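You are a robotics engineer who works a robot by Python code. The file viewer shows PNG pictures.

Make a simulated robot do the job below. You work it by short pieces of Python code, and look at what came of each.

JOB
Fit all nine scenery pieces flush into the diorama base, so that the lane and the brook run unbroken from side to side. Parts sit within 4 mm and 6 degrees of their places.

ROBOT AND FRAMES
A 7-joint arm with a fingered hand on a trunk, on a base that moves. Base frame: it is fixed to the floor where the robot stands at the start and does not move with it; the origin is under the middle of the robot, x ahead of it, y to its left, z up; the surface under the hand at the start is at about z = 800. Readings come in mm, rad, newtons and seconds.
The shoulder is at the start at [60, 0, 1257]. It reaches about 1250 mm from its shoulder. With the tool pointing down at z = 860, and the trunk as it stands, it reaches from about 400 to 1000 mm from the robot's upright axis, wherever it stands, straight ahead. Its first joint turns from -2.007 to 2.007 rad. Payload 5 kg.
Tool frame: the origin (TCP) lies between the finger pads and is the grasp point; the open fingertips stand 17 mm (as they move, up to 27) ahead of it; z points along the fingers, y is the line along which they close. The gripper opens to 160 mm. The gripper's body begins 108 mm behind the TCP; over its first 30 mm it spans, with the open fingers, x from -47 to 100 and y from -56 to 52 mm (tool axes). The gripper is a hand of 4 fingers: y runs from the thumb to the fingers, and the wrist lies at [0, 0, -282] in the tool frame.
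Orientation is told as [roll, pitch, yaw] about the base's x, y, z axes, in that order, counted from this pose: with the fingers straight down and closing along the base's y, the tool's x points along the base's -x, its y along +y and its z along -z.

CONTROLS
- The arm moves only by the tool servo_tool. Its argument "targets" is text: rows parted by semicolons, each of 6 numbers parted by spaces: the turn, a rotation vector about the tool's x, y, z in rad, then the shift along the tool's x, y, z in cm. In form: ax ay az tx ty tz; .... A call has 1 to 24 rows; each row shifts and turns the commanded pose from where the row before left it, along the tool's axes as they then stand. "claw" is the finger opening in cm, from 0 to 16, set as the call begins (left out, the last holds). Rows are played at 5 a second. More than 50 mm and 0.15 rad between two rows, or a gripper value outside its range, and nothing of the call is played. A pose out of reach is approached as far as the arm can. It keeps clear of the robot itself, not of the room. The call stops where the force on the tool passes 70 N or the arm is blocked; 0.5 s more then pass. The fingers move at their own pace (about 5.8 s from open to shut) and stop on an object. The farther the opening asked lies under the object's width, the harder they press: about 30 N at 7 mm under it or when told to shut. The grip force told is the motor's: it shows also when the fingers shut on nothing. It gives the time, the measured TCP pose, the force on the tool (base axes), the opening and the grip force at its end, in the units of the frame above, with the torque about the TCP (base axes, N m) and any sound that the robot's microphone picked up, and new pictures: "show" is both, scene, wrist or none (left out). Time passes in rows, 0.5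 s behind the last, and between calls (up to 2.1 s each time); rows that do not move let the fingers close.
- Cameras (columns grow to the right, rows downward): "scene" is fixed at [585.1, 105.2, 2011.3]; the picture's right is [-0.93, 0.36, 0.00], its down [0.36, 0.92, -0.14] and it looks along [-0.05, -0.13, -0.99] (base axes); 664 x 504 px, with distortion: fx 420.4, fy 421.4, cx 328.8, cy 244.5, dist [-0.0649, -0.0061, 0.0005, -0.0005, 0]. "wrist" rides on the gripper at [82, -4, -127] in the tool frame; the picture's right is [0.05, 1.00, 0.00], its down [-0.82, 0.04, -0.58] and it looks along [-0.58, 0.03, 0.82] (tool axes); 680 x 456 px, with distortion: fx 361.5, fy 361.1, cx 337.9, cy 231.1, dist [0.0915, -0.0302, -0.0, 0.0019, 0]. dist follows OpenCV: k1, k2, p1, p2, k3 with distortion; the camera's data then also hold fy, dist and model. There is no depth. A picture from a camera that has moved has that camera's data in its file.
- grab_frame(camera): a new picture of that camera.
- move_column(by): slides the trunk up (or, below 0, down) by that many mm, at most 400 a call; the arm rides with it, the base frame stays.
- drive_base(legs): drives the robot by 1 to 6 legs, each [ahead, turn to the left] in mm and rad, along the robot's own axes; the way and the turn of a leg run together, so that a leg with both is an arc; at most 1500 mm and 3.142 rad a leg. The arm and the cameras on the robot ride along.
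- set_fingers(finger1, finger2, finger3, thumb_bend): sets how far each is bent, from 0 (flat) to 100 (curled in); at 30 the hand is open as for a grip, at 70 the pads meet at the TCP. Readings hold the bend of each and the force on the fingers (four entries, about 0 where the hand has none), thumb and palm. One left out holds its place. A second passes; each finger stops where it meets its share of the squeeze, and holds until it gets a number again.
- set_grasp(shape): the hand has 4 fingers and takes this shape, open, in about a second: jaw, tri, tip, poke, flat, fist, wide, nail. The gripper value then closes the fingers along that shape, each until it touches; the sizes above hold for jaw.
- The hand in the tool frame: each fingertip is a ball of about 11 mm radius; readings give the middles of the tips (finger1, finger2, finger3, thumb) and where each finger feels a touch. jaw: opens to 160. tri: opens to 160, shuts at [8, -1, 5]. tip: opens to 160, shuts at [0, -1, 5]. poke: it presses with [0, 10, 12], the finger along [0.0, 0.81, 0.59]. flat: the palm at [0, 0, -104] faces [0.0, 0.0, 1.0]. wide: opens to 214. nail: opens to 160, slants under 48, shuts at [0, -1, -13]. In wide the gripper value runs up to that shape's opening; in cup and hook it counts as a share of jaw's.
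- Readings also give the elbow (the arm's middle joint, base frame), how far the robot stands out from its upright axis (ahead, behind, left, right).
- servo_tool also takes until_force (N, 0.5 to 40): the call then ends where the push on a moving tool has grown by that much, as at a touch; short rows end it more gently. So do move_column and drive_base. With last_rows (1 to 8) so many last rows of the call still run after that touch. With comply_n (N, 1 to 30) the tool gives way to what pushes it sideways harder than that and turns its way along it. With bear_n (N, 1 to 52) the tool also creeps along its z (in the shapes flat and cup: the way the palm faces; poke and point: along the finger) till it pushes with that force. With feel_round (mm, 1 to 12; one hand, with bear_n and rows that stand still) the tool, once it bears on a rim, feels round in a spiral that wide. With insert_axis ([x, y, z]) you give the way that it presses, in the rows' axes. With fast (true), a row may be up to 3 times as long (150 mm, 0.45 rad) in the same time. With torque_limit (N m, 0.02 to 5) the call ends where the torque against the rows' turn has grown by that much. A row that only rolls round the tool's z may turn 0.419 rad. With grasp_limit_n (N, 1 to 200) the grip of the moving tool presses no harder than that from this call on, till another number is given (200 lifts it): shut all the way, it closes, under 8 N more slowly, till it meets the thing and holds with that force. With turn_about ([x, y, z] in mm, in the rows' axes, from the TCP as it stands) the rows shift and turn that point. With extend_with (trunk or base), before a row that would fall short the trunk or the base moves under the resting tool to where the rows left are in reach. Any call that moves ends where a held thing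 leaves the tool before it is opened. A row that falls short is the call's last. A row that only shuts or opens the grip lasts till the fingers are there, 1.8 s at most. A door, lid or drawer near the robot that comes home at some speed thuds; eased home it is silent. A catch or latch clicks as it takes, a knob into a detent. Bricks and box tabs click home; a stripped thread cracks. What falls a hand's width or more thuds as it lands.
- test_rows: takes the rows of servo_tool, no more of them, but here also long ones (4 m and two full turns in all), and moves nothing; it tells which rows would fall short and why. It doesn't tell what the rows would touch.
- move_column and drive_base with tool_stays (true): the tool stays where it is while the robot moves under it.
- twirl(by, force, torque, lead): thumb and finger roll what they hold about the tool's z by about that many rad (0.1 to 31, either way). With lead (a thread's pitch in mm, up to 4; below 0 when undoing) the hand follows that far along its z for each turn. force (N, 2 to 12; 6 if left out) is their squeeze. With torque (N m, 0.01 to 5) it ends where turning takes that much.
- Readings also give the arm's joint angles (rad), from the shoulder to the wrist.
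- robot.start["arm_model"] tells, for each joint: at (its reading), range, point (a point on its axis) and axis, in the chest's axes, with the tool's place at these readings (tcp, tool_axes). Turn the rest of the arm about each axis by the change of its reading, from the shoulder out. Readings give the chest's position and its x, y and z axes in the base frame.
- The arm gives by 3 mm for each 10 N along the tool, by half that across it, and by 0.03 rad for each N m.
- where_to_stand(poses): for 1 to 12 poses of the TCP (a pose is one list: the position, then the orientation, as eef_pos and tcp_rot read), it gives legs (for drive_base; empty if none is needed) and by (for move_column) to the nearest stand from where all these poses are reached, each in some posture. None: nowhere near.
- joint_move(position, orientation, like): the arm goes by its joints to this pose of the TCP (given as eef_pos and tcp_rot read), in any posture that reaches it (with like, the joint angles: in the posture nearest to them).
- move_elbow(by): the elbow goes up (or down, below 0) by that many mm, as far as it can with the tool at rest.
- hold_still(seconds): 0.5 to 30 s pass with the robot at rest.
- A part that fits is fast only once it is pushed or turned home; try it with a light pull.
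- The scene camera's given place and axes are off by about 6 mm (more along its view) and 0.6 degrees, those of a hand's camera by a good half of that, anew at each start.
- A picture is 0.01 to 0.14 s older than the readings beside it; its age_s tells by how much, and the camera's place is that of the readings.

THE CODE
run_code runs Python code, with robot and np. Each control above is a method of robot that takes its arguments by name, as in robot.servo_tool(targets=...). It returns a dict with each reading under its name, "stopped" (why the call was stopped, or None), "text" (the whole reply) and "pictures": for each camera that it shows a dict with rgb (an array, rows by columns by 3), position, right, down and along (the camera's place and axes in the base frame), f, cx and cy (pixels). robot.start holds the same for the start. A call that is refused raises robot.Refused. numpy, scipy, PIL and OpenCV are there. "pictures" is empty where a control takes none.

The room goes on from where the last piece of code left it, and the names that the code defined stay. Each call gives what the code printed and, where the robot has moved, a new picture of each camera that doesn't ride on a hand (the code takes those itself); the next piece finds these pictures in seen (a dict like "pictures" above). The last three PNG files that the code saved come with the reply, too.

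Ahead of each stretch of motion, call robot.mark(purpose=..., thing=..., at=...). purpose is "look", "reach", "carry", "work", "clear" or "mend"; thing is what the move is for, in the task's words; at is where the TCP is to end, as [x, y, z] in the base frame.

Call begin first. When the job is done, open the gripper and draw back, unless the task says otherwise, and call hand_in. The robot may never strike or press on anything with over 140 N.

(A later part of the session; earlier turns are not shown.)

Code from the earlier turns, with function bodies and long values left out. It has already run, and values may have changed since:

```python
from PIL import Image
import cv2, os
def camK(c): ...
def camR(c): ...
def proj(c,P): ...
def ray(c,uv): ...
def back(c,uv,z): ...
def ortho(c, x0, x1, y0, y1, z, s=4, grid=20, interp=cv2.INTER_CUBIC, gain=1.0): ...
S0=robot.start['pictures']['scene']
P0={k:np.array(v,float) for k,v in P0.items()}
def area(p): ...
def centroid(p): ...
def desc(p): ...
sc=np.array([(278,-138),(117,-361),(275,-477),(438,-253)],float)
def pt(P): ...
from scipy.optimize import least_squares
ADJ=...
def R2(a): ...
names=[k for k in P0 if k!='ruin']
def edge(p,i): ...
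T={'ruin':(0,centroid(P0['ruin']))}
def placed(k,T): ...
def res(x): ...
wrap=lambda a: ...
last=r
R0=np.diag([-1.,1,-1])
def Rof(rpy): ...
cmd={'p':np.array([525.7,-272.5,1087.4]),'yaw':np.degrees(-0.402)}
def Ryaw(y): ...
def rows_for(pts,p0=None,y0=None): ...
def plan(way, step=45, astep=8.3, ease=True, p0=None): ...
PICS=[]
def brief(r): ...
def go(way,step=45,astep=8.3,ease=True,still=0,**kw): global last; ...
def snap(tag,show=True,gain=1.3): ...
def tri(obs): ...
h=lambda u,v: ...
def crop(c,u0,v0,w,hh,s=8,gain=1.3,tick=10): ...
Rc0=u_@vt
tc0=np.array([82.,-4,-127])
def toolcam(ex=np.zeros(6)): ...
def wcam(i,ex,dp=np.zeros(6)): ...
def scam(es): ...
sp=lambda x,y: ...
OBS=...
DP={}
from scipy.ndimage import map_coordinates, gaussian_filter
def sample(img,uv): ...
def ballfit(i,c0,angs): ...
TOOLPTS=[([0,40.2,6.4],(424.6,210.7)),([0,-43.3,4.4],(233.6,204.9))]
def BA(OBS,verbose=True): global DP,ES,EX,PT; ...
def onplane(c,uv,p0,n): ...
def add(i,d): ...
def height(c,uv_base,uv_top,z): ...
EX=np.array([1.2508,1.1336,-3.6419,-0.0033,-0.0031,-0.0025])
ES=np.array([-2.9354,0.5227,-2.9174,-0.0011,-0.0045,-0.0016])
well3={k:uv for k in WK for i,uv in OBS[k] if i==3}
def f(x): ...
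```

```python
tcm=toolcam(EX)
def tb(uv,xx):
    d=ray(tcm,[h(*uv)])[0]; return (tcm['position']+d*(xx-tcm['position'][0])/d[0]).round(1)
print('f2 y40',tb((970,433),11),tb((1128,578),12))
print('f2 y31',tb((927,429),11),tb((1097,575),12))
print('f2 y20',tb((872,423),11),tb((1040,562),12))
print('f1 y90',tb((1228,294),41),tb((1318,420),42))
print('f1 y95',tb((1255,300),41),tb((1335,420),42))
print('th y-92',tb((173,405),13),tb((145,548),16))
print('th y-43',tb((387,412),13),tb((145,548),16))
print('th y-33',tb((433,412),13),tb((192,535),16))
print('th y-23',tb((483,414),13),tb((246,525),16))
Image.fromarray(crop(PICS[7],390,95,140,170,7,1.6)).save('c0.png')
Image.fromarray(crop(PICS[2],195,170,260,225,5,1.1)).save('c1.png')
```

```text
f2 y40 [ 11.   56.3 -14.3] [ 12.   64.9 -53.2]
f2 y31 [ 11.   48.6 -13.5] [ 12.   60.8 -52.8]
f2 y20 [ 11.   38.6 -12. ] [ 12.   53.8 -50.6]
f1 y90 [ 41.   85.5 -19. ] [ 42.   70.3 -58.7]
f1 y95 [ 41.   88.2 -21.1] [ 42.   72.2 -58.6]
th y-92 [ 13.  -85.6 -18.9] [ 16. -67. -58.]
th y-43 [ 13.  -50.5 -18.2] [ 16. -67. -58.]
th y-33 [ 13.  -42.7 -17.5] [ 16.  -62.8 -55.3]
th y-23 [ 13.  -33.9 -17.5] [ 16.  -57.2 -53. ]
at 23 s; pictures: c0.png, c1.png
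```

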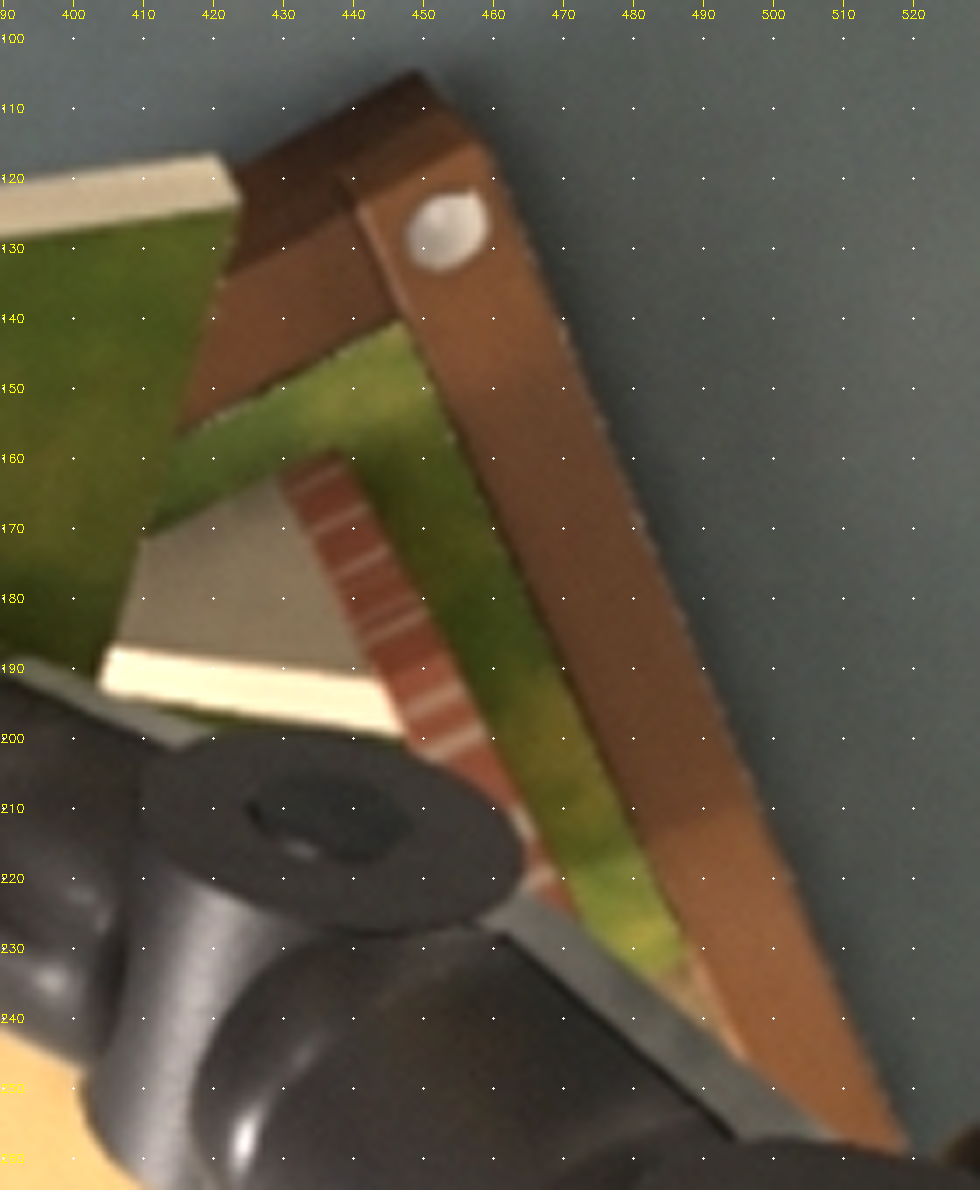

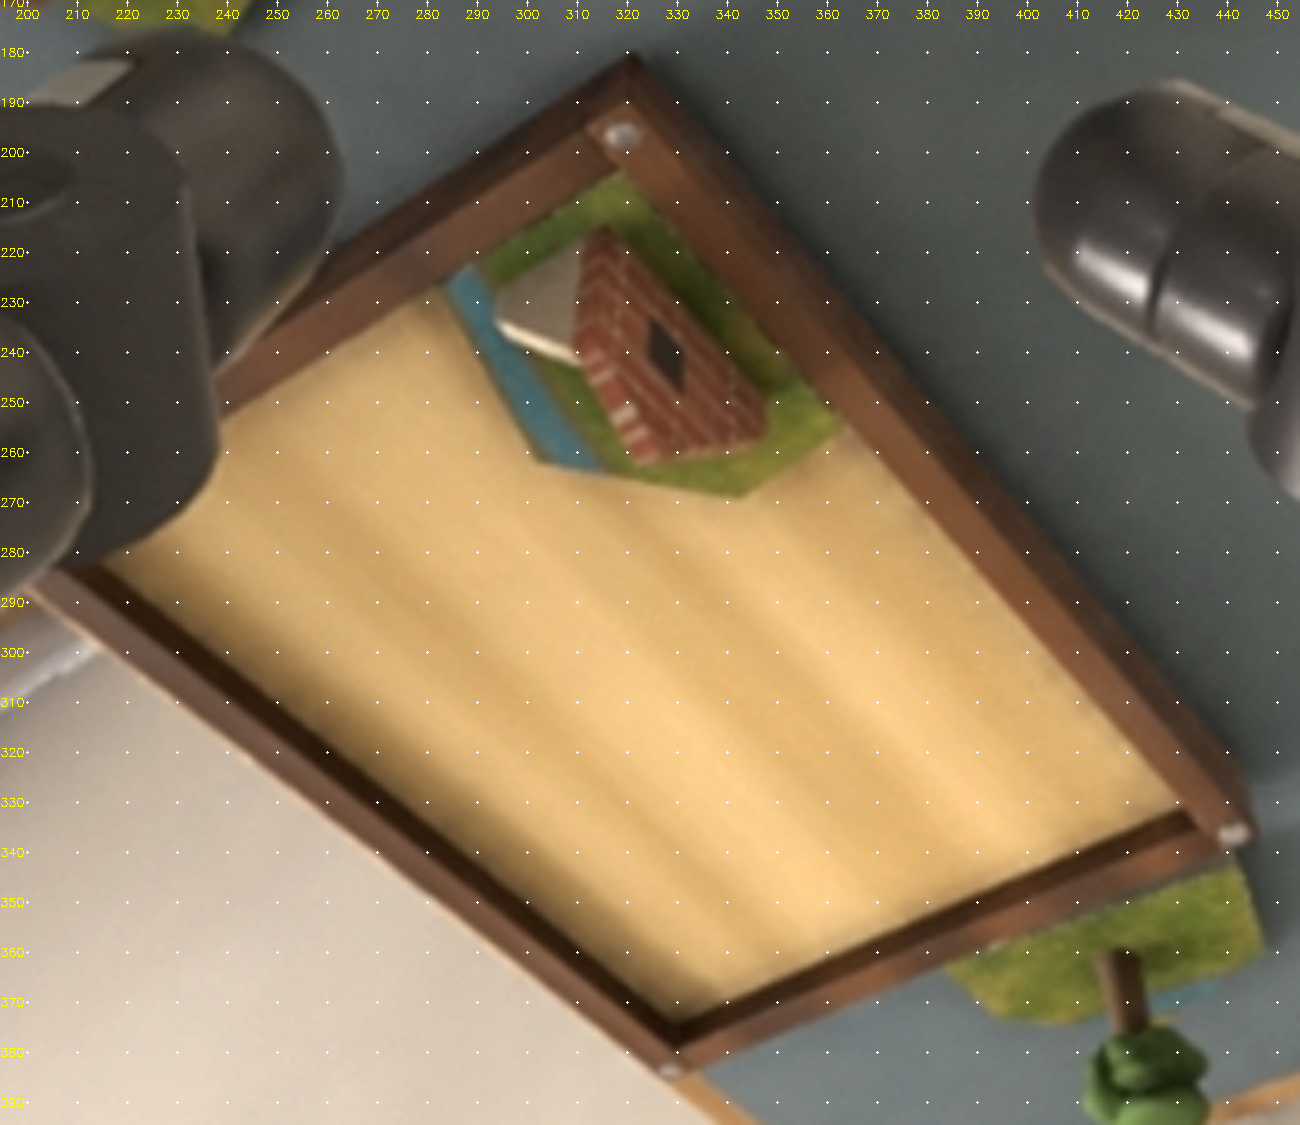

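```python
src=r'''
V={}; PRI={}; INST={}; VIS={}; MEAS={}; SKIP=set(); EXTRA={}
def var(n,v,sig,mean=None):
    V[n]=np.array(v,float); PRI[n]=(np.array(v if mean is None else mean,float),np.ones(len(V[n]))*np.array(sig,float))
def rv(w):
    t=np.linalg.norm(w); K=np.array([[0,-w[2],w[1]],[w[2],0,-w[0]],[-w[1],w[0],0]])
    return np.eye(3)+K if t<1e-9 else np.eye(3)+np.sin(t)/t*K+(1-np.cos(t))/t**2*K@K
def cam(i):
    if i=='s': return scam(V['es'])
    P=PICS[i]
    if 'Rr' not in P: P['Rr']=Rof(P['r']['tcp_rot'])
    dp=V[('dp',i)]; ex=V['ex']; n=V['in']
    Rt=rv(dp[3:])@P['Rr']; p=np.array(P['r']['eef_pos'])+dp[:3]; R=rv(ex[3:])@Rc0@Rt.T
    return dict(position=p+Rt@(tc0+ex[:3]),right=R[0],down=R[1],along=R[2],R=R,Rt=Rt,pt=p,f=P['f']*(1+n[0]),fy=P['fy']*(1+n[0]),cx=P['cx']+n[1],cy=P['cy']+n[2],dist=P['dist']+np.array([n[3],0,0,0,0]),rgb=P['rgb'])
def camR(c):
    if 'R' in c: return c['R']
    R=np.array([c['right'],c['down'],c['along']],float); u,_,vt=np.linalg.svd(R); return u@vt
def shape(k): return V[('sh',k)].reshape(-1,2)
def Rz(a): return np.array([[np.cos(a),-np.sin(a),0],[np.sin(a),np.cos(a),0],[0,0,1]])
def trayT(): t=V['tray']; return Rz(t[2]),np.array([t[0],t[1],t[6]])
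def instT(n,c=None):
    k,kind=INST[n]; q=V[('pose',n)]
    if kind=='table': return Rz(q[2]),np.array([q[0],q[1],V['z'][0]])
    if kind=='placed':
        R,t=trayT(); return R@Rz(q[2]),t+R@np.array([q[0],q[1],V['z'][2]])
    if kind=='free': return rv([q[4],q[5],0])@Rz(q[3]),q[:3]
    U=c['Rt']@R0; return U@rv([q[4],q[5],0])@Rz(q[3]),c['pt']+U@q[:3]
def poly3(o,lev,c):
    if o in('rin','rout'):
        t=V['tray']; w=0 if o=='rin' else t[5]; p=np.array([[-w,-w],[t[3]+w,-w],[t[3]+w,t[4]+w],[-w,t[4]+w]]); R,T=trayT()
        z=0 if lev=='top' else (V['z'][2]-V['z'][1] if o=='rin' else V['z'][0]-V['z'][1]-t[6])
    else:
        p=shape(INST[o][0]); R,T=instT(o,c); z=0 if lev=='top' else -V['z'][1]
    return np.c_[p,np.full(len(p),z)]@R.T+T
def okeys(o):
    if o in('rin','rout'): return ['tray','z']
    return [('sh',INST[o][0]),('pose',o),'z']+(['tray'] if INST[o][1]=='placed' else [])
def hand_caps(tips):
    caps=[]
    for j in range(3):
        x=(30,0,-30)[j]; y=tips[j][1]; Y=[10,20,31,40,65,90,95,124]
        dip=[x,np.interp(y,Y,[29,38.6,48.6,56,72,85.5,88.2,105]),np.interp(y,Y,[-10,-12,-13.5,-14.3,-16,-19,-21,-32])]
        pip=[x,np.interp(y,Y,[47,53.8,60.8,65,68,70.3,72.2,80]),np.interp(y,Y,[-48,-50.6,-52.8,-53.2,-56,-58.7,-58.6,-66])]
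        caps+=[([x,y,tips[j][2]],dip,11.5),(dip,pip,12.5),(pip,[x,42,-104],14)]
    y=-tips[3][1]; Y=[12,23,33.5,43.5,92]
    dip=[0,-np.interp(y,Y,[25,34,42.7,50.5,85.6]),-18]; pip=[0,-np.interp(y,Y,[51,57,63,67,67]),np.interp(y,Y,[-51,-53,-55,-58,-58])]
    caps+=[([0,-y,4.2],dip,13),(dip,pip,14),(pip,[0,-40,-104],19)]
    return [(np.array(a,float),np.array(b,float),r) for a,b,r in caps]
def hand_spheres(tips):
    S=[]
    for a,b,r in hand_caps(tips):
        for t in np.linspace(0,1,9): S.append([*(a+(b-a)*t),r])
    return np.array(S)
def occmask(i,o):
    c=cam(i); m=np.zeros((456,680),np.uint8)
    def hull(P,d=0):
        uv=proj(c,P); uv=uv[uv[:,0]>-5000]
        if len(uv)<3: return
        H=cv2.convexHull(np.round(uv).astype(np.int32)); cv2.fillPoly(m,[H],1)
        if d: cv2.polylines(m,[H],True,1,2*d)
    for a,b,r in hand_caps(PICS[i]['r']['fingertips']):
        hull(np.vstack([a+(b-a)*t+SPH*(r+2.5+2*t) for t in (0,.33,.66,1)])@c['Rt'].T+c['pt'])
    for n in VIS[i]:
        if n in('rin','rout'): continue
        k,kind=INST[n]; R,T=instT(n,c)
        if not(o in INST and INST[o][1]=='held' and n!=o): hull(FEAT[k]@R.T+T,3)
        if kind=='held' and n!=o: hull(np.vstack([poly3(n,'top',c),poly3(n,'bot',c)]),5)
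    if o in INST and INST[o][1]=='table': hull(np.vstack([poly3('rout','top',c),poly3('rout','bot',c)]),3)
    m[:4]=1;m[-12:]=1;m[:,:4]=1;m[:,-4:]=1
    return m
def covered(i,o,P):
    # is there another tile or the rim just beyond this edge?
    c=cam(i); out=np.zeros(len(P),bool)
    for n in VIS[i]:
        if n in INST and INST[n][1]=='placed' and n!=o:
            pl=poly3(n,'top',c)[:,:2].astype(np.float32); out|=np.array([cv2.pointPolygonTest(pl,(float(p[0]),float(p[1])),True)>-1 for p in P])
    if o in INST and INST[o][1]=='placed':
        pl=poly3('rin','top',c)[:,:2].astype(np.float32); out|=np.array([cv2.pointPolygonTest(pl,(float(p[0]),float(p[1])),True)<1 for p in P])
    return out
def measure(i,objs=None,rad=3.0):
    c=cam(i); img=c['rgb'].astype(np.float32)
    for o in (objs or VIS[i]):
        m=occmask(i,o); out=[]; top=poly3(o,'top',c); bot=poly3(o,'bot',c); n=len(top)
        for e in range(n):
            a,b=top[e],top[(e+1)%n]; L=np.linalg.norm(b-a); d=(b-a)/L; nrm=np.array([d[1],-d[0],0])*(-1 if o=='rin' else 1)
            dist=np.linalg.norm((a+b)/2-c['position']); sp=max(2.5,5*dist/361)
            if L<2*sp*0.8+1: continue
            t=np.linspace(sp*0.8,L-sp*0.8,max(2,int(L/sp)))/L
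            Pt=a+(b-a)*t[:,None]; Pb=bot[e]+(bot[(e+1)%n]-bot[e])*t[:,None]
            side=(c['position']-a)@nrm>0; cov=covered(i,o,Pt+nrm*4)
            for lev,P in (('top',Pt),('bot',Pb)):
                if (i,o,e) in SKIP or (i,o,e,lev) in SKIP or (lev=='bot' and (not side or o=='rout')): continue
                uv=proj(c,P); tg=proj(c,P+d*.5)-uv; tg/=np.linalg.norm(tg,axis=1,keepdims=True)+1e-9; nn=np.c_[tg[:,1],-tg[:,0]]
                nn*=np.sign(((proj(c,P+nrm*.5)-uv)*nn).sum(1))[:,None]
                wd=np.abs(((proj(c,Pb)-proj(c,Pt))*nn).sum(1))
                for j in range(len(P)):
                    u,v=uv[j]
                    if not(0<=u<680 and 0<=v<456) or m[int(v),int(u)]: continue
                    if cov[j] and (lev=='bot' or o=='rin'): continue
                    if side and 0.7<wd[j]<3.0 and not cov[j]: continue
                    r_=min(rad,wd[j]*0.5) if side and wd[j]>=3 and not cov[j] else rad
                    s=np.arange(-r_-3,r_+3.01,0.2)
                    g=(uv[j]+s[:,None,None]*nn[j]+np.arange(-2,3)[None,:,None]*tg[j]).astype(np.float32)
                    pr=cv2.remap(img,g[...,0],g[...,1],cv2.INTER_CUBIC).mean(1)
                    gr=np.linalg.norm(gaussian_filter(pr,(2.5,0),order=(1,0)),axis=1)*5
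                    w=np.where(np.abs(s)<=r_)[0]; pk=[q for q in w if gr[q]>gr[q-1] and gr[q]>=gr[q+1] and gr[q]>5]
                    if not pk: continue
                    mx=max(gr[pk])
                    q=[q for q in pk if gr[q]>0.5*mx][0] if cov[j] else pk[int(np.argmax(gr[pk]))]
                    ds=0.1*(gr[q-1]-gr[q+1])/(gr[q-1]-2*gr[q]+gr[q+1])
                    out.append((e,lev=='bot',*(uv[j]+nn[j]*(s[q]+ds)),2.0 if cov[j] else (1.4 if o=='rout' or lev=='bot' else 0.8)))
        if len(out)>=3: MEAS[(i,o)]=np.array(out,float)
        else: MEAS.pop((i,o),None)
def eres(i,o):
    M=MEAS[(i,o)]; c=cam(i); top=poly3(o,'top',c); bot=poly3(o,'bot',c); e=M[:,0].astype(int); n=len(top)
    Q=np.stack([top,bot])-c['position']; l=M[:,1].astype(int)
    N=np.cross(Q[l,e],Q[l,(e+1)%n])@c['R'].T
    x=cv2.undistortPointsIter(np.ascontiguousarray(M[:,2:4]).reshape(-1,1,2),camK(c),c['dist'],None,None,(1,8,0)).reshape(-1,2)
    return ((N[:,:2]*x).sum(1)+N[:,2])/np.linalg.norm(N[:,:2],axis=1)*c['f']
def factors():
    F=[]
    for (i,o) in MEAS: F.append((['ex','in',('dp',i)]+okeys(o),lambda i=i,o=o:eres(i,o)/MEAS[(i,o)][:,4],0.7))
    for k,ob in OBS.items():
        if ('pt',k) not in V:
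            if len(ob)<2: continue
            var(('pt',k),tri([(cam(i),uv) for i,uv in ob])[0],100)
        for i,uv in ob: F.append(((['es'] if i=='s' else ['ex','in',('dp',i)])+[('pt',k)],lambda i=i,k=k,uv=uv:(proj(cam(i),V[('pt',k)][None])[0]-uv)/0.6,1.5))
    def tp():
        c=cam(2); return (proj(c,np.array([p for p,_ in TOOLPTS])@c['Rt'].T+c['pt'])-np.array([u for _,u in TOOLPTS])).ravel()/1.2
    F.append((['ex','in'],tp,3))
    return F+list(EXTRA.values())
def solve(free=None,its=4,quiet=False):
    global SD
    keys=[k for k in V if free is None or k in free]; off={}; n=0
    for k in keys: off[k]=n; n+=len(V[k])
    F=[f for f in factors() if any(k in off for k in f[0])]
    for it in range(its):
        H=np.zeros((n,n)); g=np.zeros(n); cost=0; cnt=0
        for k in keys:
            m,s=PRI[k]; ix=np.arange(len(m))+off[k]; H[ix,ix]+=1/s**2; g[ix]+=(V[k]-m)/s**2
        for ks,f,sc in F:
            r=f(); w=1/(1+(r/sc)**2); J=[]; ix=[]
            for k in dict.fromkeys(ks):
                if k not in off: continue
                for j in range(len(V[k])):
                    V[k][j]+=1e-5; J.append((f()-r)/1e-5); V[k][j]-=1e-5; ix.append(off[k]+j)
            J=np.array(J); H[np.ix_(ix,ix)]+=(J*w)@J.T; g[ix]+=J@(w*r); cost+=(w*r*r).sum(); cnt+=len(r)
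        dx=-np.linalg.solve(H,g)
        for k in keys: V[k]+=dx[off[k]:off[k]+len(V[k])]
    sd=np.sqrt(np.diag(np.linalg.inv(H))); SD={k:sd[off[k]:off[k]+len(V[k])] for k in keys}
    if not quiet: print('fit',round(np.sqrt(cost/max(cnt,1)),3),cnt)
def overlay(i,box=(0,0,680,456),s=2,gain=1.5):
    c=cam(i); u0,v0,w,hh=box
    im=cv2.resize(np.clip(c['rgb'][v0:v0+hh,u0:u0+w]*gain,0,255).astype(np.uint8),None,fx=s,fy=s,interpolation=cv2.INTER_CUBIC)
    tr=lambda uv:np.round(((np.asarray(uv)-[u0,v0]+.5)*s-.5)*16).astype(np.int32)
    for o in VIS[i]:
        p=poly3(o,'top',c)
        for e in range(len(p)):
            uv=proj(c,np.linspace(p[e],p[(e+1)%len(p)],20)); uv=uv[uv[:,0]>-5000]
            if len(uv)>1: cv2.polylines(im,[tr(uv)],False,(0,255,255),1,cv2.LINE_AA,4)
        if (i,o) in MEAS:
            for q,r in zip(MEAS[(i,o)],eres(i,o)): cv2.circle(im,tuple(int(x) for x in tr(q[2:4])),24,(255,255,0) if abs(r)<0.8 else (255,0,0),-1,cv2.LINE_AA,4)
    return im
def addpic(i,vis): 
    if ('dp',i) not in V: var(('dp',i),np.zeros(6),[.4]*3+[.001]*3)
    VIS[i]=list(vis)
def inst(n,k,kind,q):
    INST[n]=(k,kind); var(('pose',n),q,[20,20,.3] if len(q)==3 else [10,10,5,.3,.1,.1])
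def rigid(A,B):
    a=A-A.mean(0); b=B-B.mean(0); th=np.arctan2((a[:,0]*b[:,1]-a[:,1]*b[:,0]).sum(),(a*b).sum())
    return np.r_[B.mean(0)-R2(th)@A.mean(0),th]
def cyl(r,hh,r0=None,c=(0,0)):
    a=np.linspace(0,2*np.pi,16,endpoint=False); r0=r if r0 is None else r0
    return np.vstack([np.c_[c[0]+r0*np.cos(a),c[1]+r0*np.sin(a),0*a],np.c_[c[0]+r*np.cos(a),c[1]+r*np.sin(a),0*a+hh]])
def sv(n,im): Image.fromarray(im).save(n+'.png')
'''
exec(src)
rng=np.random.default_rng(0); SPH=rng.normal(size=(300,3)); SPH/=np.linalg.norm(SPH,axis=1,keepdims=True)
var('ex',EX,[3]*3+[.006]*3,np.zeros(6)); var('es',ES,[6,6,10]+[.01]*3,np.zeros(6)); var('in',np.zeros(4),[.004,1.5,1.5,.005])
var('z',[811,9,0],[0.7,1,0.3])
cs=scam(ES)
rec=lambda P,z:back(cs,proj(S0,np.c_[P,np.full(len(P),812.)]),z)[:,:2]
scw=rec(sc,825.5); print(scw.round(1),desc(scw))
th=np.arctan2(*(scw[0]-scw[3]+scw[1]-scw[2])[::-1])
var('tray',[423.6,-251,th,182,262,12,824.5],[5,5,.05,5,5,2,3])
FEAT={}
for k in names:
    p=rec(P0[k],811); c_=centroid(p); var(('sh',k),(p-c_).ravel(),2.0); inst(k+'0',k,'table',[*c_,0])
FEAT.update(well=cyl(17,41,14),house=cyl(19,47,15),gate=cyl(20,30),hay=cyl(12,45,18),rock=cyl(15,25,17),fir=cyl(17,50),crate=cyl(19,28),logs=cyl(20,24),tree=cyl(20,75,8))
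R_,t_=trayT(); p=(back(wcam(2,EX,DP[2]),[(282.5,226.5),(302,262),(343,269),(363.5,255),(318.5,203.6)],824.5)-t_)@R_; print(p.round(1))
var(('sh','ruin'),p[:,:2].ravel(),2.0); inst('ruin','ruin','placed',[0,0,0]); PRI[('pose','ruin')][1][:]=1e-4
FEAT['ruin']=np.array([[9,8,0],[40,8,0],[40,14,0],[40,8,14],[40,14,14],[9,8,32],[17,8,32],[9,30,46],[17,30,46],[9,72,0],[17,72,0],[9,72,14],[17,72,14]],float)
q=rigid(shape('well'),np.array([PT[f'wv{j}'][:2] for j in range(4)])); V[('pose','well0')][:]=q
V[('sh','well')][:]=((np.array([PT[f'wv{j}'][:2] for j in range(4)])-q[:2])@R2(q[2])).ravel()
for i in (0,1,2,3,5,6,7): addpic(i,[])
inst('well1','well','table',rigid(shape('well')[[0,1,3]],back(cam(3),[well3[k] for k in('wv0','wv1','wv3')],811)[:,:2]))
def held_from(n,k,i,idx,uvs,dz):
    c=cam(i); U=c['Rt']@R0; P=(onplane(c,uvs,c['pt']+U[:,2]*dz,U[:,2])-c['pt'])@U
    q=rigid(shape(k)[idx],P[:,:2]); inst(n,k,'held',[q[0],q[1],dz,q[2],0,0])
held_from('wellH','well',6,[0,2,3],[h(589,516),h(848,249),h(476,296)],-17.7)
VIS.update({0:['well0'],1:['well0'],2:['well0','house0','rin','rout','ruin'],3:['well1','house0','rin','rout','ruin'],5:['well1','house0'],6:['wellH','house0'],7:['wellH','house0','rin','rout','ruin']})
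add(7,{'scr0':(453.5,127.5),'scr2':h(762,815),'traybot0':(449,104.5),'trayin0':(447.5,140)})
OBS['ruinb1']=[(7,(405,187)),(2,(293.7,233))]; OBS['ruinb2']=[(7,(443.5,191.5)),(2,(309,240.5))]
for k in ('hv0','hv2','ruintop'): OBS.pop(k)
solve()
for rad in (5,3,2):
    for i in VIS: measure(i,rad=rad)
    solve()
for k in ('ex','in','z','tray',('pose','wellH')): print(k,V[k].round(4),SD[k].round(4))
for k in ('well','house','ruin'): print(k,desc(shape(k)))
print(shape('ruin').round(1),V[('pt','ruinb1')],V[('pt','ruinb2')])
sv('c0',overlay(2,(140,0,340,400),3,1.1)); sv('c1',overlay(7)); sv('c2',overlay(5))
```

```text
[[ 275.2 -135. ]
 [ 115.4 -353.4]
 [ 270.1 -468.3]
 [ 431.8 -248.8]] <v0:90> 270.7 <v1:90> 192.7 <v2:90> 272.5 <v3:90> 193.6
[[50.   0.1  0. ]
 [64.8 51.8  0. ]
 [32.2 88.8  0. ]
 [ 0.6 85.3  0. ]
 [ 0.4  0.2  0. ]]
fit 0.471 186
fit 0.284 1285
fit 0.241 1340
fit 0.235 1338
ex [ 1.6823  0.8443 -2.9649  0.0035 -0.0049  0.0006] [0.5587 0.5161 0.7406 0.0021 0.0023 0.0024]
in [-0.002  -0.026   0.6412  0.0005] [0.0026 0.7392 0.9842 0.004 ]
z [810.8688   8.9589  -0.2538] [0.563  0.2058 0.2252]
tray [ 424.2017 -251.6074    2.5131  180.3849  259.548    11.1467  824.5948] [0.5062 0.4181 0.0032 0.6217 1.0266 0.1832 0.8046]
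('pose', 'wellH') [ -0.3028  -0.3925 -18.2875  -1.9893  -0.0198  -0.0006] [1.0725 1.0544 0.7465 0.0263 0.0392 0.0145]
well <v0:87> 54.9 <v1:119> 53.5 <v2:75> 79.4 <v3:80> 65.2
house <v0:101> 76.5 <v1:98> 42.9 <v2:122> 57.0 <v3:112> 56.6 <v4:106> 54.3
ruin <v0:105> 53.8 <v1:124> 49.8 <v2:124> 32.6 <v3:97> 85.2 <v4:91> 50.0
[[51.2  0.7]
 [65.9 52.5]
 [33.5 90.4]
 [ 1.1 86.4]
 [ 1.2  1.2]] [ 390.2269149 -235.4332543  844.3348769] [ 404.99919567 -249.14326678  866.21318979]
at 23 s; pictures: c0.png, c1.png, c2.png
```

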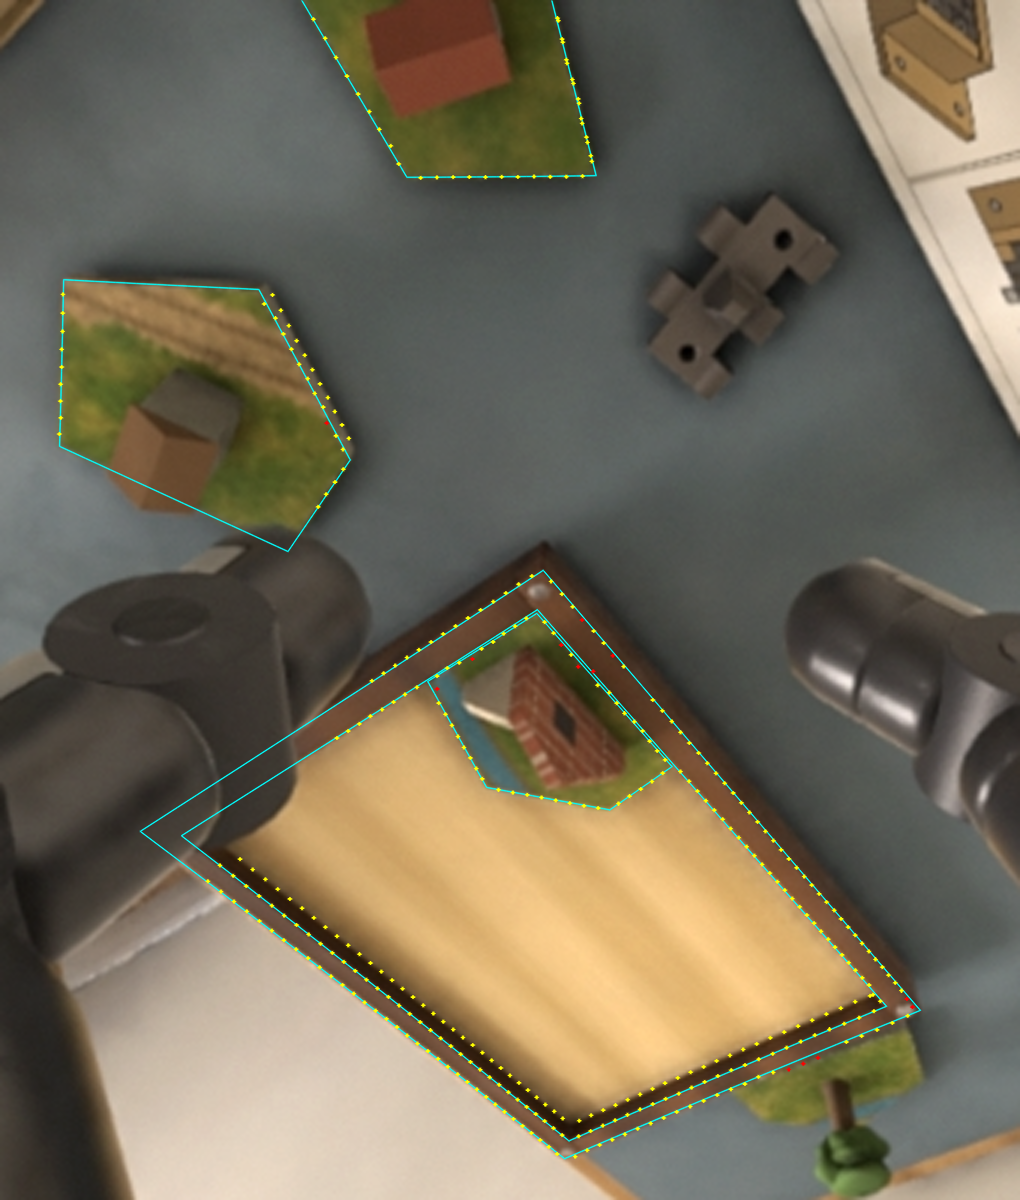

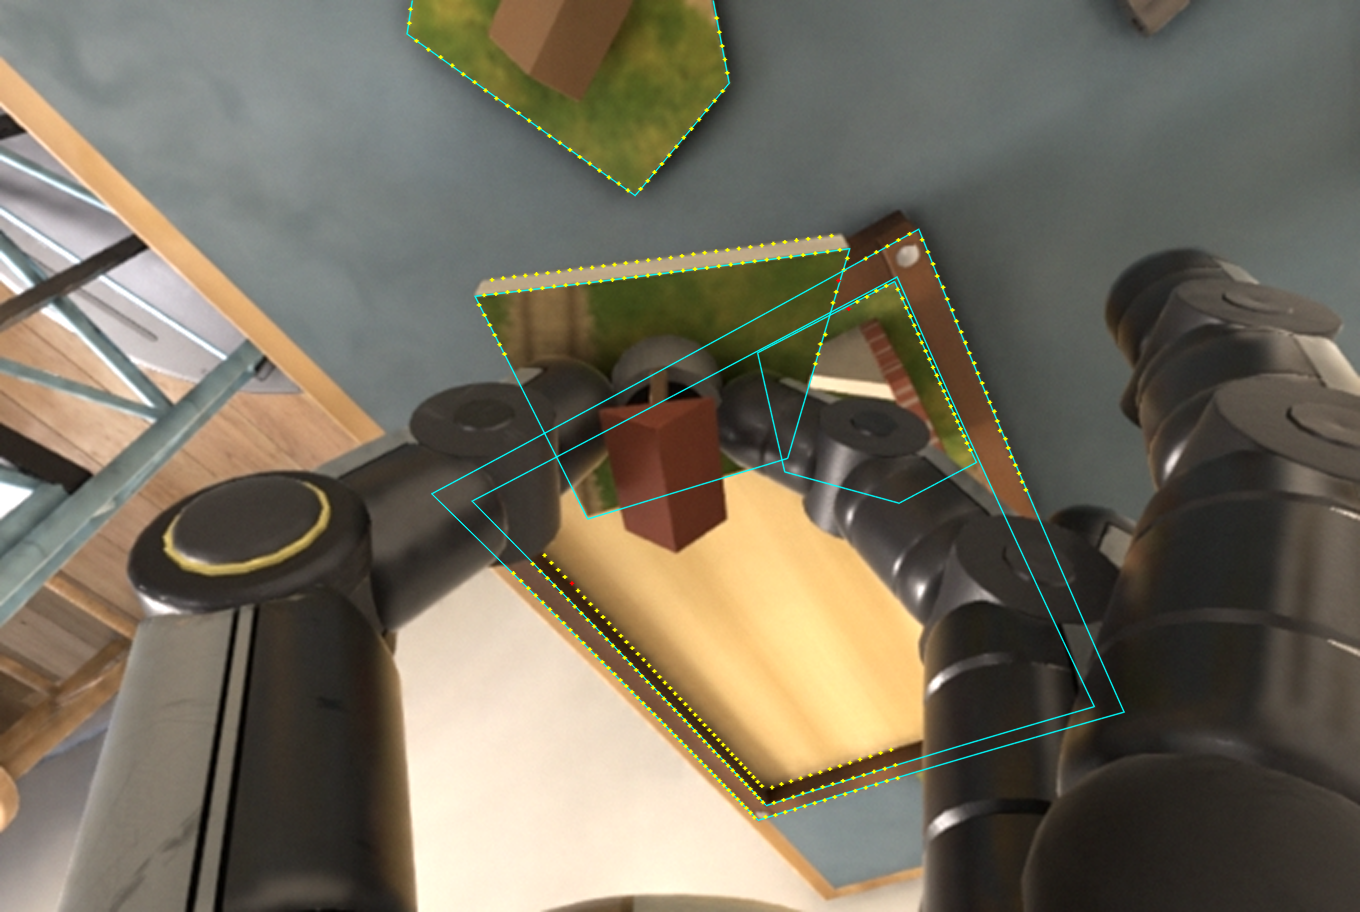

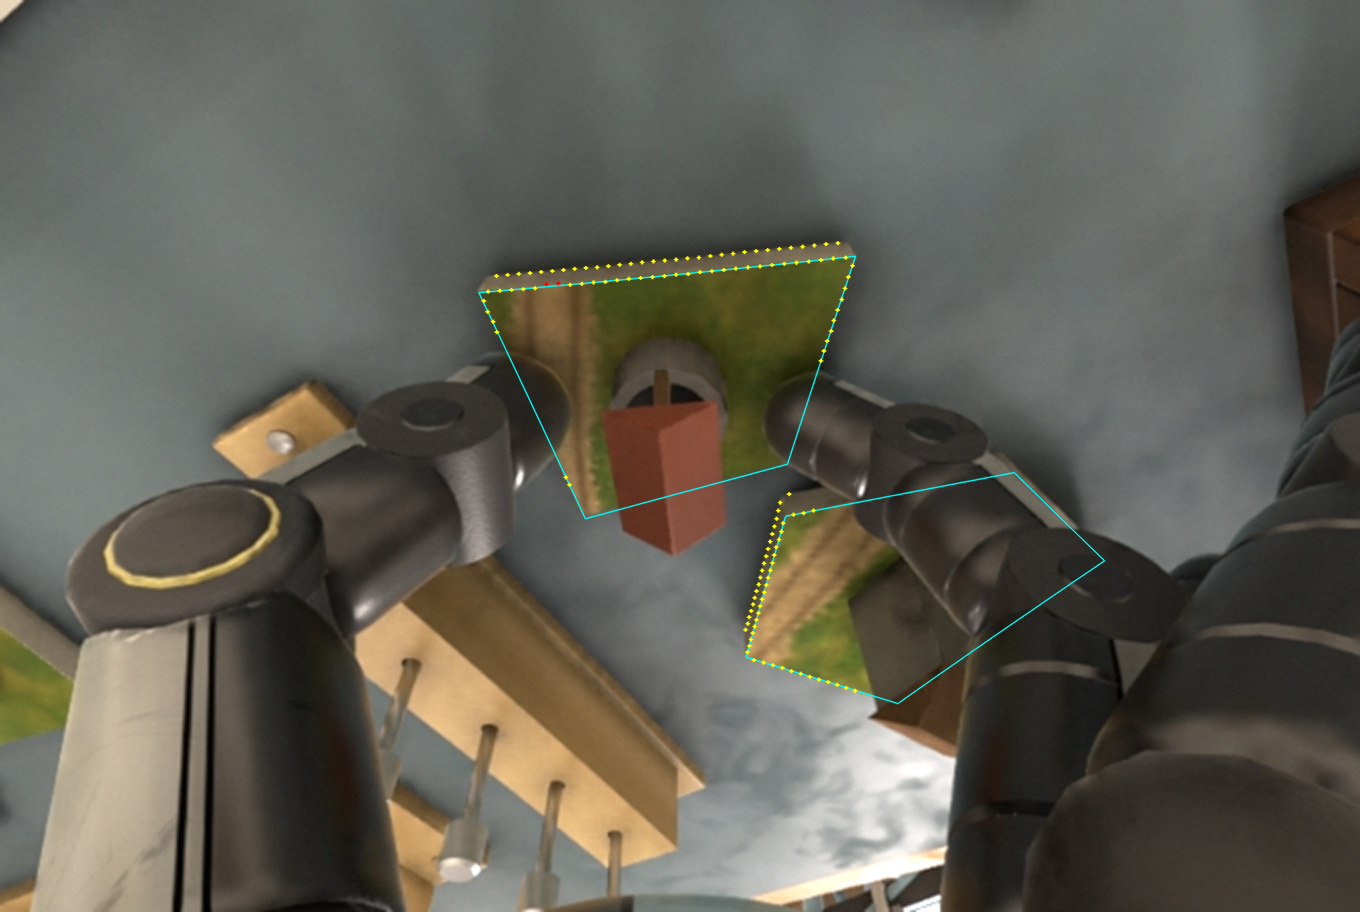

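```python
WALL=[('well',2,0),('gate',0,0),('gate',1,1),('house',0,1),('crate',0,1),('crate',1,2),('hay',3,2),('fir',4,2),('fir',0,3),('tree',4,3)]
def tp2(k,q): return shape(k)@R2(q[2]).T+q[:2]
def gaps(Q):
    G={}; W_,L_=V['tray'][3:5]
    for a,b in ADJ:
        if a[0] in Q and b[0] in Q:
            A0,A1=edge(tp2(a[0],Q[a[0]]),a[1]); B0,B1=edge(tp2(b[0],Q[b[0]]),b[1]); d=(A1-A0)/np.linalg.norm(A1-A0); n=np.array([d[1],-d[0]])
            G[(a[0],b[0])]=np.array([(B1-A0)@n,(B0-A0)@n])
    for k,e,w in WALL:
        if k in Q:
            E=np.array(edge(tp2(k,Q[k]),e)); G[(k,f'wall{w}')]=[E[:,1],W_-E[:,0],L_-E[:,1],E[:,0]][w]
    return G
R_,t_=trayT()
NOM={k:np.r_[((np.r_[rec(T[k][1][None],824)[0],0]-t_)@R_)[:2],T[k][0]-V['tray'][2]] for k in names}
def layout(show=True):
    def f(x):
        Q={k:x[2+3*i:5+3*i] for i,k in enumerate(names)}; Q['ruin']=np.zeros(3)
        return np.concatenate([g-(x[1] if k[1].startswith('wall') else x[0]) for k,g in gaps(Q).items()])
    s=least_squares(f,np.r_[1,1,np.concatenate([NOM[k] for k in names])],loss='soft_l1',f_scale=0.5)
    for i,k in enumerate(names): NOM[k]=s.x[2+3*i:5+3*i]
    print('gap',s.x[:2].round(2),'rms',np.std(s.fun).round(2))
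    if show:
        for k in names: print(k,NOM[k][:2].round(1),round(wrap(np.degrees(NOM[k][2])),1))
layout()
def tcp_for(n,q,near):
    # TCP position and yaw that put held piece n at tray pose q, seated
    R,t=trayT(); hq=V[('pose',n)]; yaw=V['tray'][2]+q[2]-hq[3]
    p=t+R@np.array([q[0],q[1],V['z'][2]])-Rz(yaw)@hq[:3]
    return p,near+wrap(np.degrees(yaw)-near)
p,y=tcp_for('wellH',NOM['well'],-140); print(p,y)
c2=cam(2); R_,t_=trayT()
print(((back(cam(7),[(438.5,158.5),(429.5,162)],824.4)-t_)@R_).round(1),((back(c2,[(317,214.3),(348,250)],824.4)-t_)@R_).round(1))
out=(onplane(c2,[(317,214.3),(314.5,236),(326.5,261),(347,257.5),(348,250)],t_+R_[:,0]*10,R_[:,0])-t_)@R_; print(out.round(1))
```

```text
gap [-0.05  0.72] rms 1.0
tree [ 24.9 133.4] 130.1
house [146.2 121.2] -169.9
well [93.6 28.1] -34.4
gate [153.1  41.3] 136.3
hay [ 99.6 231.6] 5.2
rock [ 87.7 164.1] 84.3
fir [ 33.3 218.1] 58.7
crate [153.6 210. ] 125.1
logs [80.3 90.4] -173.3
[ 332.06112993 -219.81731262  842.62851131] -136.39992469137974
[[10.5 10.4 -0.2]
 [16.7  9.6 -0.2]] [[10.3 10.4 -0.2]
 [11.4 69.7 -0.2]]
[[10.  10.1  0.5]
 [10.   9.3 40.8]
 [10.  29.6 59.1]
 [10.  65.1 18.9]
 [10.  67.6  3. ]]
at 23 s; pictures: none, as the robot has not moved
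```

```python
from scipy.spatial import ConvexHull, cKDTree
brick=np.array([[x,y_,z] for x in (10,17) for y_,z in ((10,0),(10,41),(30,59),(68,19),(68,0))],float)
butt=np.array([[x,y_,z] for y_ in (9,15) for x,z in ((17,0),(17,41),(39,18),(39,0))],float)
FEAT['ruin']=np.vstack([brick,butt])
def surf(P,n=25):
    H=ConvexHull(P); out=[]
    for s_ in H.simplices:
        a,b,c=P[s_]; m=int(max(np.linalg.norm(b-a),np.linalg.norm(c-a))/2)+1
        out+=[a+(b-a)*i/m+(c-a)*j/m for i in range(m+1) for j in range(m+1-i)]
    return np.array(out)
SURF={k:surf(v) for k,v in FEAT.items()}; SURF['ruin']=np.vstack([surf(brick),surf(butt)])
def clear(p,yaw,tips,Q):
    S=hand_spheres(tips); C=S[:,:3]@Ryaw(yaw).T+p; R,t=trayT(); res={}
    for k,q in Q.items():
        P=(SURF[k]@Rz(q[2]).T+[q[0],q[1],0])@R.T+t
        d=(cKDTree(P).query(C)[0]-S[:,3]).reshape(4,-1).min(1)
        if d.min()<15: res[k]=d.round(0).tolist()
    return res
tips_=lambda a,b,w:[[30,a,np.interp(a,[90,95,102,108,124],[6.5,5,1.5,-2,-14])],[0,w/2+10,6.3],[-30,b,np.interp(b,[90,95,102,108,124],[6.5,5,1.5,-2,-14])],[0,-w/2-12.5,4.2]]
for tp in (tips_(95,101,20.6),tips_(90,90,20.6),tips_(124,124,20.6),tips_(124,124,36)):
    print(tp[0][1],tp[1][1],clear(p,y,tp,{'ruin':np.zeros(3)}))
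```

```text
95 20.3 {'ruin': [-7.0, 12.0, 0.0, 64.0]}
90 20.3 {'ruin': [-9.0, 12.0, -5.0, 64.0]}
124 20.3 {'ruin': [8.0, 12.0, 19.0, 64.0]}
124 28.0 {'ruin': [8.0, 9.0, 19.0, 72.0]}
at 23 s; pictures: none, as the robot has not moved
```

```python
q=NOM['well']+[3,2.5,0]; p,y=tcp_for('wellH',q,-140)
go([[p[0],p[1],908,y]],step=25,grasp_limit_n=200)
print(last['bend'],last['fingertips'],last['touch'] if 'touch' in last else '')
c=snap('well over slot')
```

```text
t 24.6 pos [329.0, -220.7, 907.9] rot [  -0.06    0.23 -136.36] F [-0.5, -0.3, -1.1] w 19.9 ff 30.3 [0.0, 26.7, 0.0, 0.0, 27.7, 0.0] stop None | cmd [ 328.2 -220.1  908. ] -136.4
[27.0, 66.0, 18.0, 65.0] [[30.1, 95.4, 3.7], [-0.7, 18.7, 6.0], [-29.9, 104.0, 0.5], [0.1, -22.5, 3.4]] [None, [1.0, 11.8, 5.8], None, [-1.2, -14.0, 3.7]]
pic 8 well over slot
at 25 s; pictures: scene, w8.png
```

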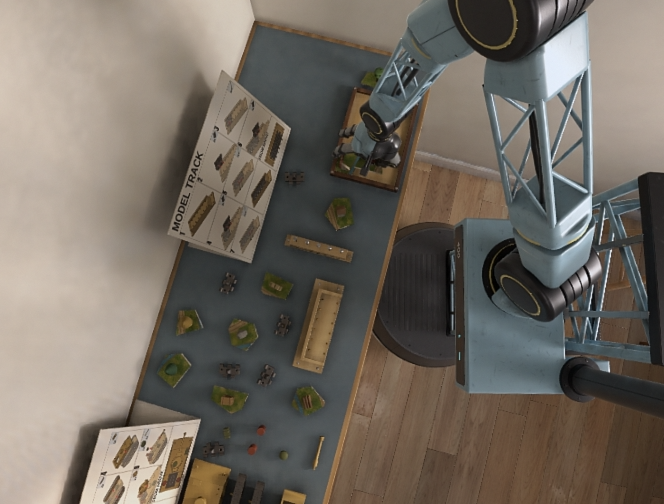

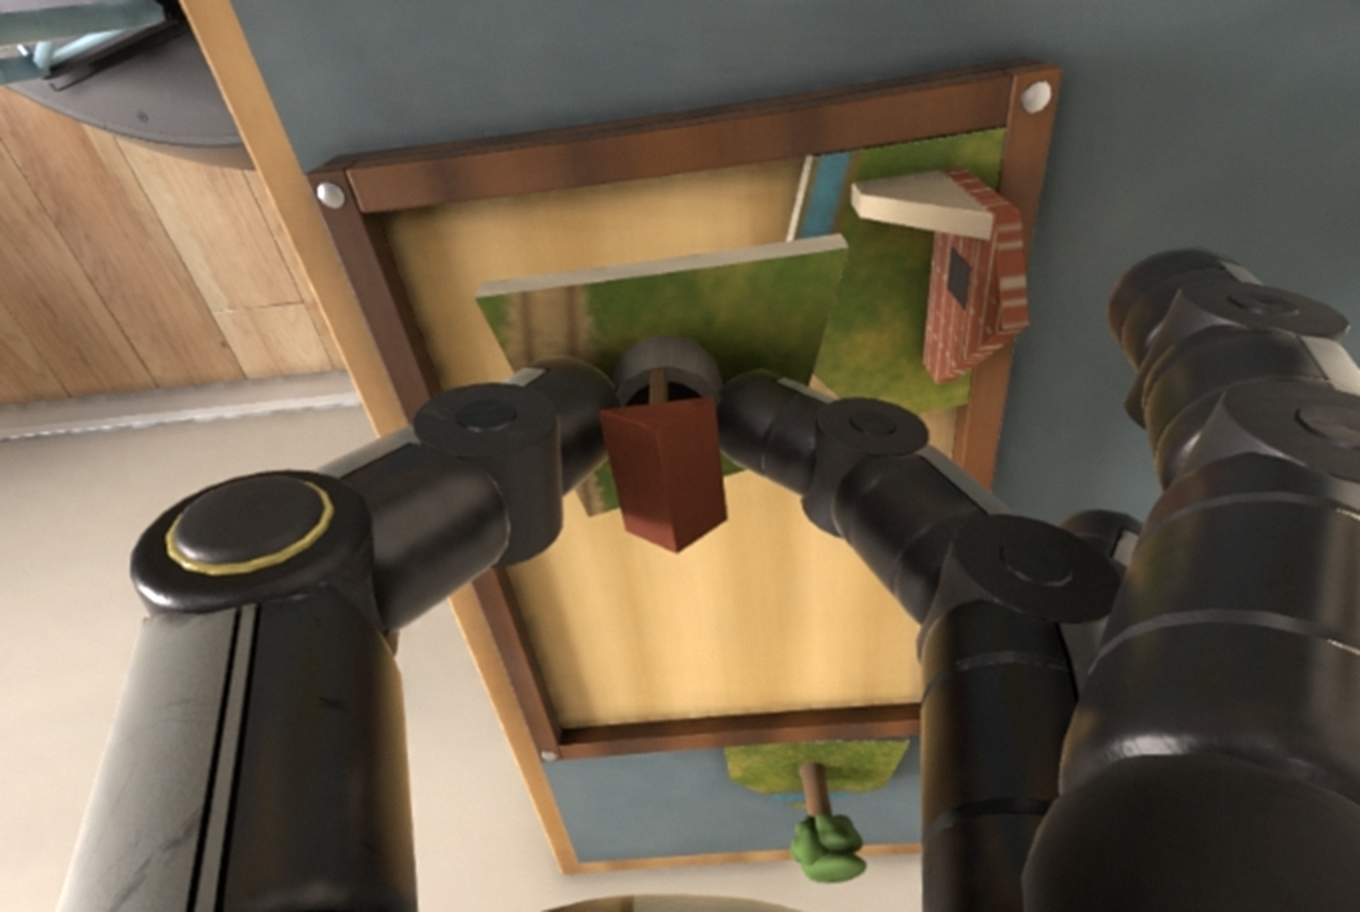

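```python
def register(i,vis,full=False,free=(),rads=(6,3,2)):
    addpic(i,vis)
    fr=[('dp',i)]+list(free)
    for rad in rads:
        measure(i,rad=rad); solve(fr,quiet=True)
    if full: solve(its=3); measure(i,rad=2); solve(its=2)
    print('dp',V[('dp',i)][:3].round(2),np.degrees(V[('dp',i)][3:]).round(2),{o:(len(MEAS[(i,o)]),round(float(np.median(np.abs(eres(i,o)))),2)) for o in vis if (i,o) in MEAS})
inst('wellH2','well','held',V[('pose','wellH')])
def tie(a,b,sig): EXTRA[(a,b)]=([('pose',a),('pose',b)],lambda:(V[('pose',a)]-V[('pose',b)])/np.array(sig),5)
tie('wellH','wellH2',[.3,.3,.2,.005,.005,.005])
def ontable(n,i):
    def f():
        c=cam(i); return (poly3(n,'top',c)[:,2]-V['z'][0])/0.3
    EXTRA[(n,'table')]=([('pose',n),('dp',i),'z'],f,5)
ontable('wellH',6)
add(8,{'scr0':h(1036,97),'scr2':h(549,755),'scr3':h(330,195),'ruinb1':h(862,194),'ruinb2':h(994,212),'ruinpeak':h(1029,327)}); add('s',{'scr3':sp(278,-138)}); add(2,{'ruinpeak':(326.5,261)})
register(8,['wellH2','rin','rout','ruin'],True,[('pose','wellH2'),'tray',('sh','ruin')])
for k in ('ex','in','z','tray',('pose','wellH2')): print(k,V[k].round(4),SD[k].round(4))
for k in ('well','house','ruin'): print(k,desc(shape(k)))
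R_,t_=trayT()
print(shape('ruin').round(1),[((V[('pt',k)]-t_)@R_).round(1) for k in ('ruinb1','ruinb2','ruinpeak')])
sv('c0',overlay(8))
for z in (890,880,870,860,850,843): print(z,clear([*cmd['p'][:2],z],cmd['yaw'],last['fingertips'],{'ruin':np.zeros(3)}))
```

```text
fit 0.248 1832
fit 0.248 1835
dp [-0.01 -0.15  0.13] [0.02 0.   0.03] {'wellH2': (76, 0.09), 'rin': (194, 0.28), 'rout': (164, 0.22), 'ruin': (37, 0.1)}
ex [ 1.6521  0.9259 -3.0821  0.0029 -0.0043  0.0003] [0.5369 0.4511 0.7044 0.0019 0.0019 0.002 ]
in [-0.0019 -0.0656  0.547   0.0015] [0.0024 0.5742 0.9142 0.0036]
z [810.8051   9.0309  -0.34  ] [0.5521 0.1609 0.1922]
tray [ 423.8875 -251.6465    2.5119  180.3512  259.4464   11.2885  824.3321] [0.317  0.3042 0.0024 0.4609 0.8225 0.0935 0.703 ]
('pose', 'wellH2') [ -0.2426  -0.4638 -18.1485  -1.9782   0.0002  -0.0011] [1.0582 1.0329 0.6113 0.0227 0.0066 0.0063]
well <v0:87> 54.8 <v1:119> 53.6 <v2:74> 79.5 <v3:80> 65.1
house <v0:101> 76.5 <v1:98> 42.9 <v2:122> 56.9 <v3:112> 56.6 <v4:106> 54.3
ruin <v0:106> 54.0 <v1:123> 49.6 <v2:124> 32.8 <v3:97> 85.6 <v4:90> 50.1
[[51.1  0.6]
 [65.9 52.5]
 [33.6 90.1]
 [ 1.  86.4]
 [ 1.   0.8]] [array([37.2,  7.5, 18.3]), array([16.8,  8.2, 42.7]), array([11.1, 30.7, 57. ])]
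890 {'ruin': [5.0, 34.0, 30.0, 78.0]}
880 {'ruin': [2.0, 31.0, 23.0, 74.0]}
870 {'ruin': [-1.0, 27.0, 17.0, 70.0]}
860 {'ruin': [-3.0, 24.0, 11.0, 68.0]}
850 {'ruin': [-7.0, 19.0, 5.0, 67.0]}
843 {'ruin': [-9.0, 16.0, 3.0, 67.0]}
at 25 s; pictures: c0.png
```

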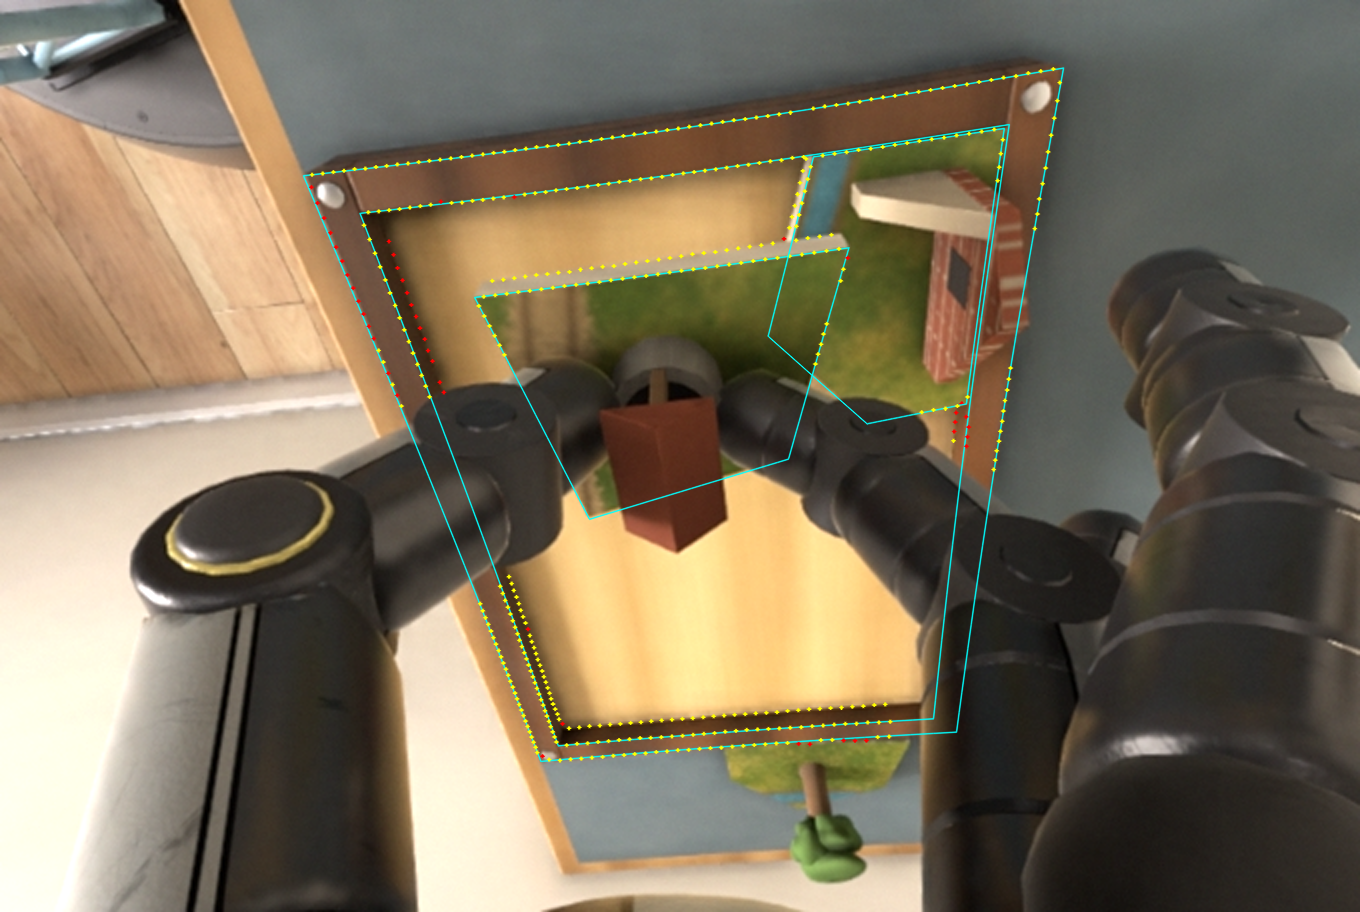

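```python
last=robot.set_fingers(finger1=0,finger3=0); print(last['text'])
c=snap('idle fingers out')
```

```text
clock: 25.5
eef_pos: [328.7, -220.9, 907.7]
tcp_rot: [-0.001, 0.003, -2.382]
force: [0.4, -0.7, -0.1]
mean force: [0.2, -0.21, -0.32]
ft_torque: [0.01, -0.02, 0.0]
grip_width: 136.1
finger_force: 26.9
shape: fingers
bend: [2.0, 66.0, 8.0, 65.0]
finger forces: [0.0, 26.6, 0.0, 0.0, 27.6, 0.0]
fingertips: [[30.1, 124.9, -15.2], [-0.7, 18.7, 6.0], [-30.4, 115.9, -7.9], [0.1, -22.5, 3.4]]
touch: [-, [1.0, 12.2, 6.0], -, [-1.6, -14.2, 4.2]]
joint angles: [0.881, 0.618, 0.024, 2.374, -0.084, 0.154, -0.37]
elbow: [286.1, -114.9, 1638.8]
trunk travel left (down, up): [-612.0, 378.0]
robot x, y, heading: [142.7, 216.5, -0.399]
stands out: [489.0, 310.0, 350.0, 420.0]
chest position: [140.4, 218.6, 1257.1]
chest axes: [[0.9202, -0.3913, -0.0001], [0.3913, 0.9202, 0.0001], [0.0, -0.0001, 1.0]]
pic 9 idle fingers out
at 26 s; pictures: scene, w9.png
```

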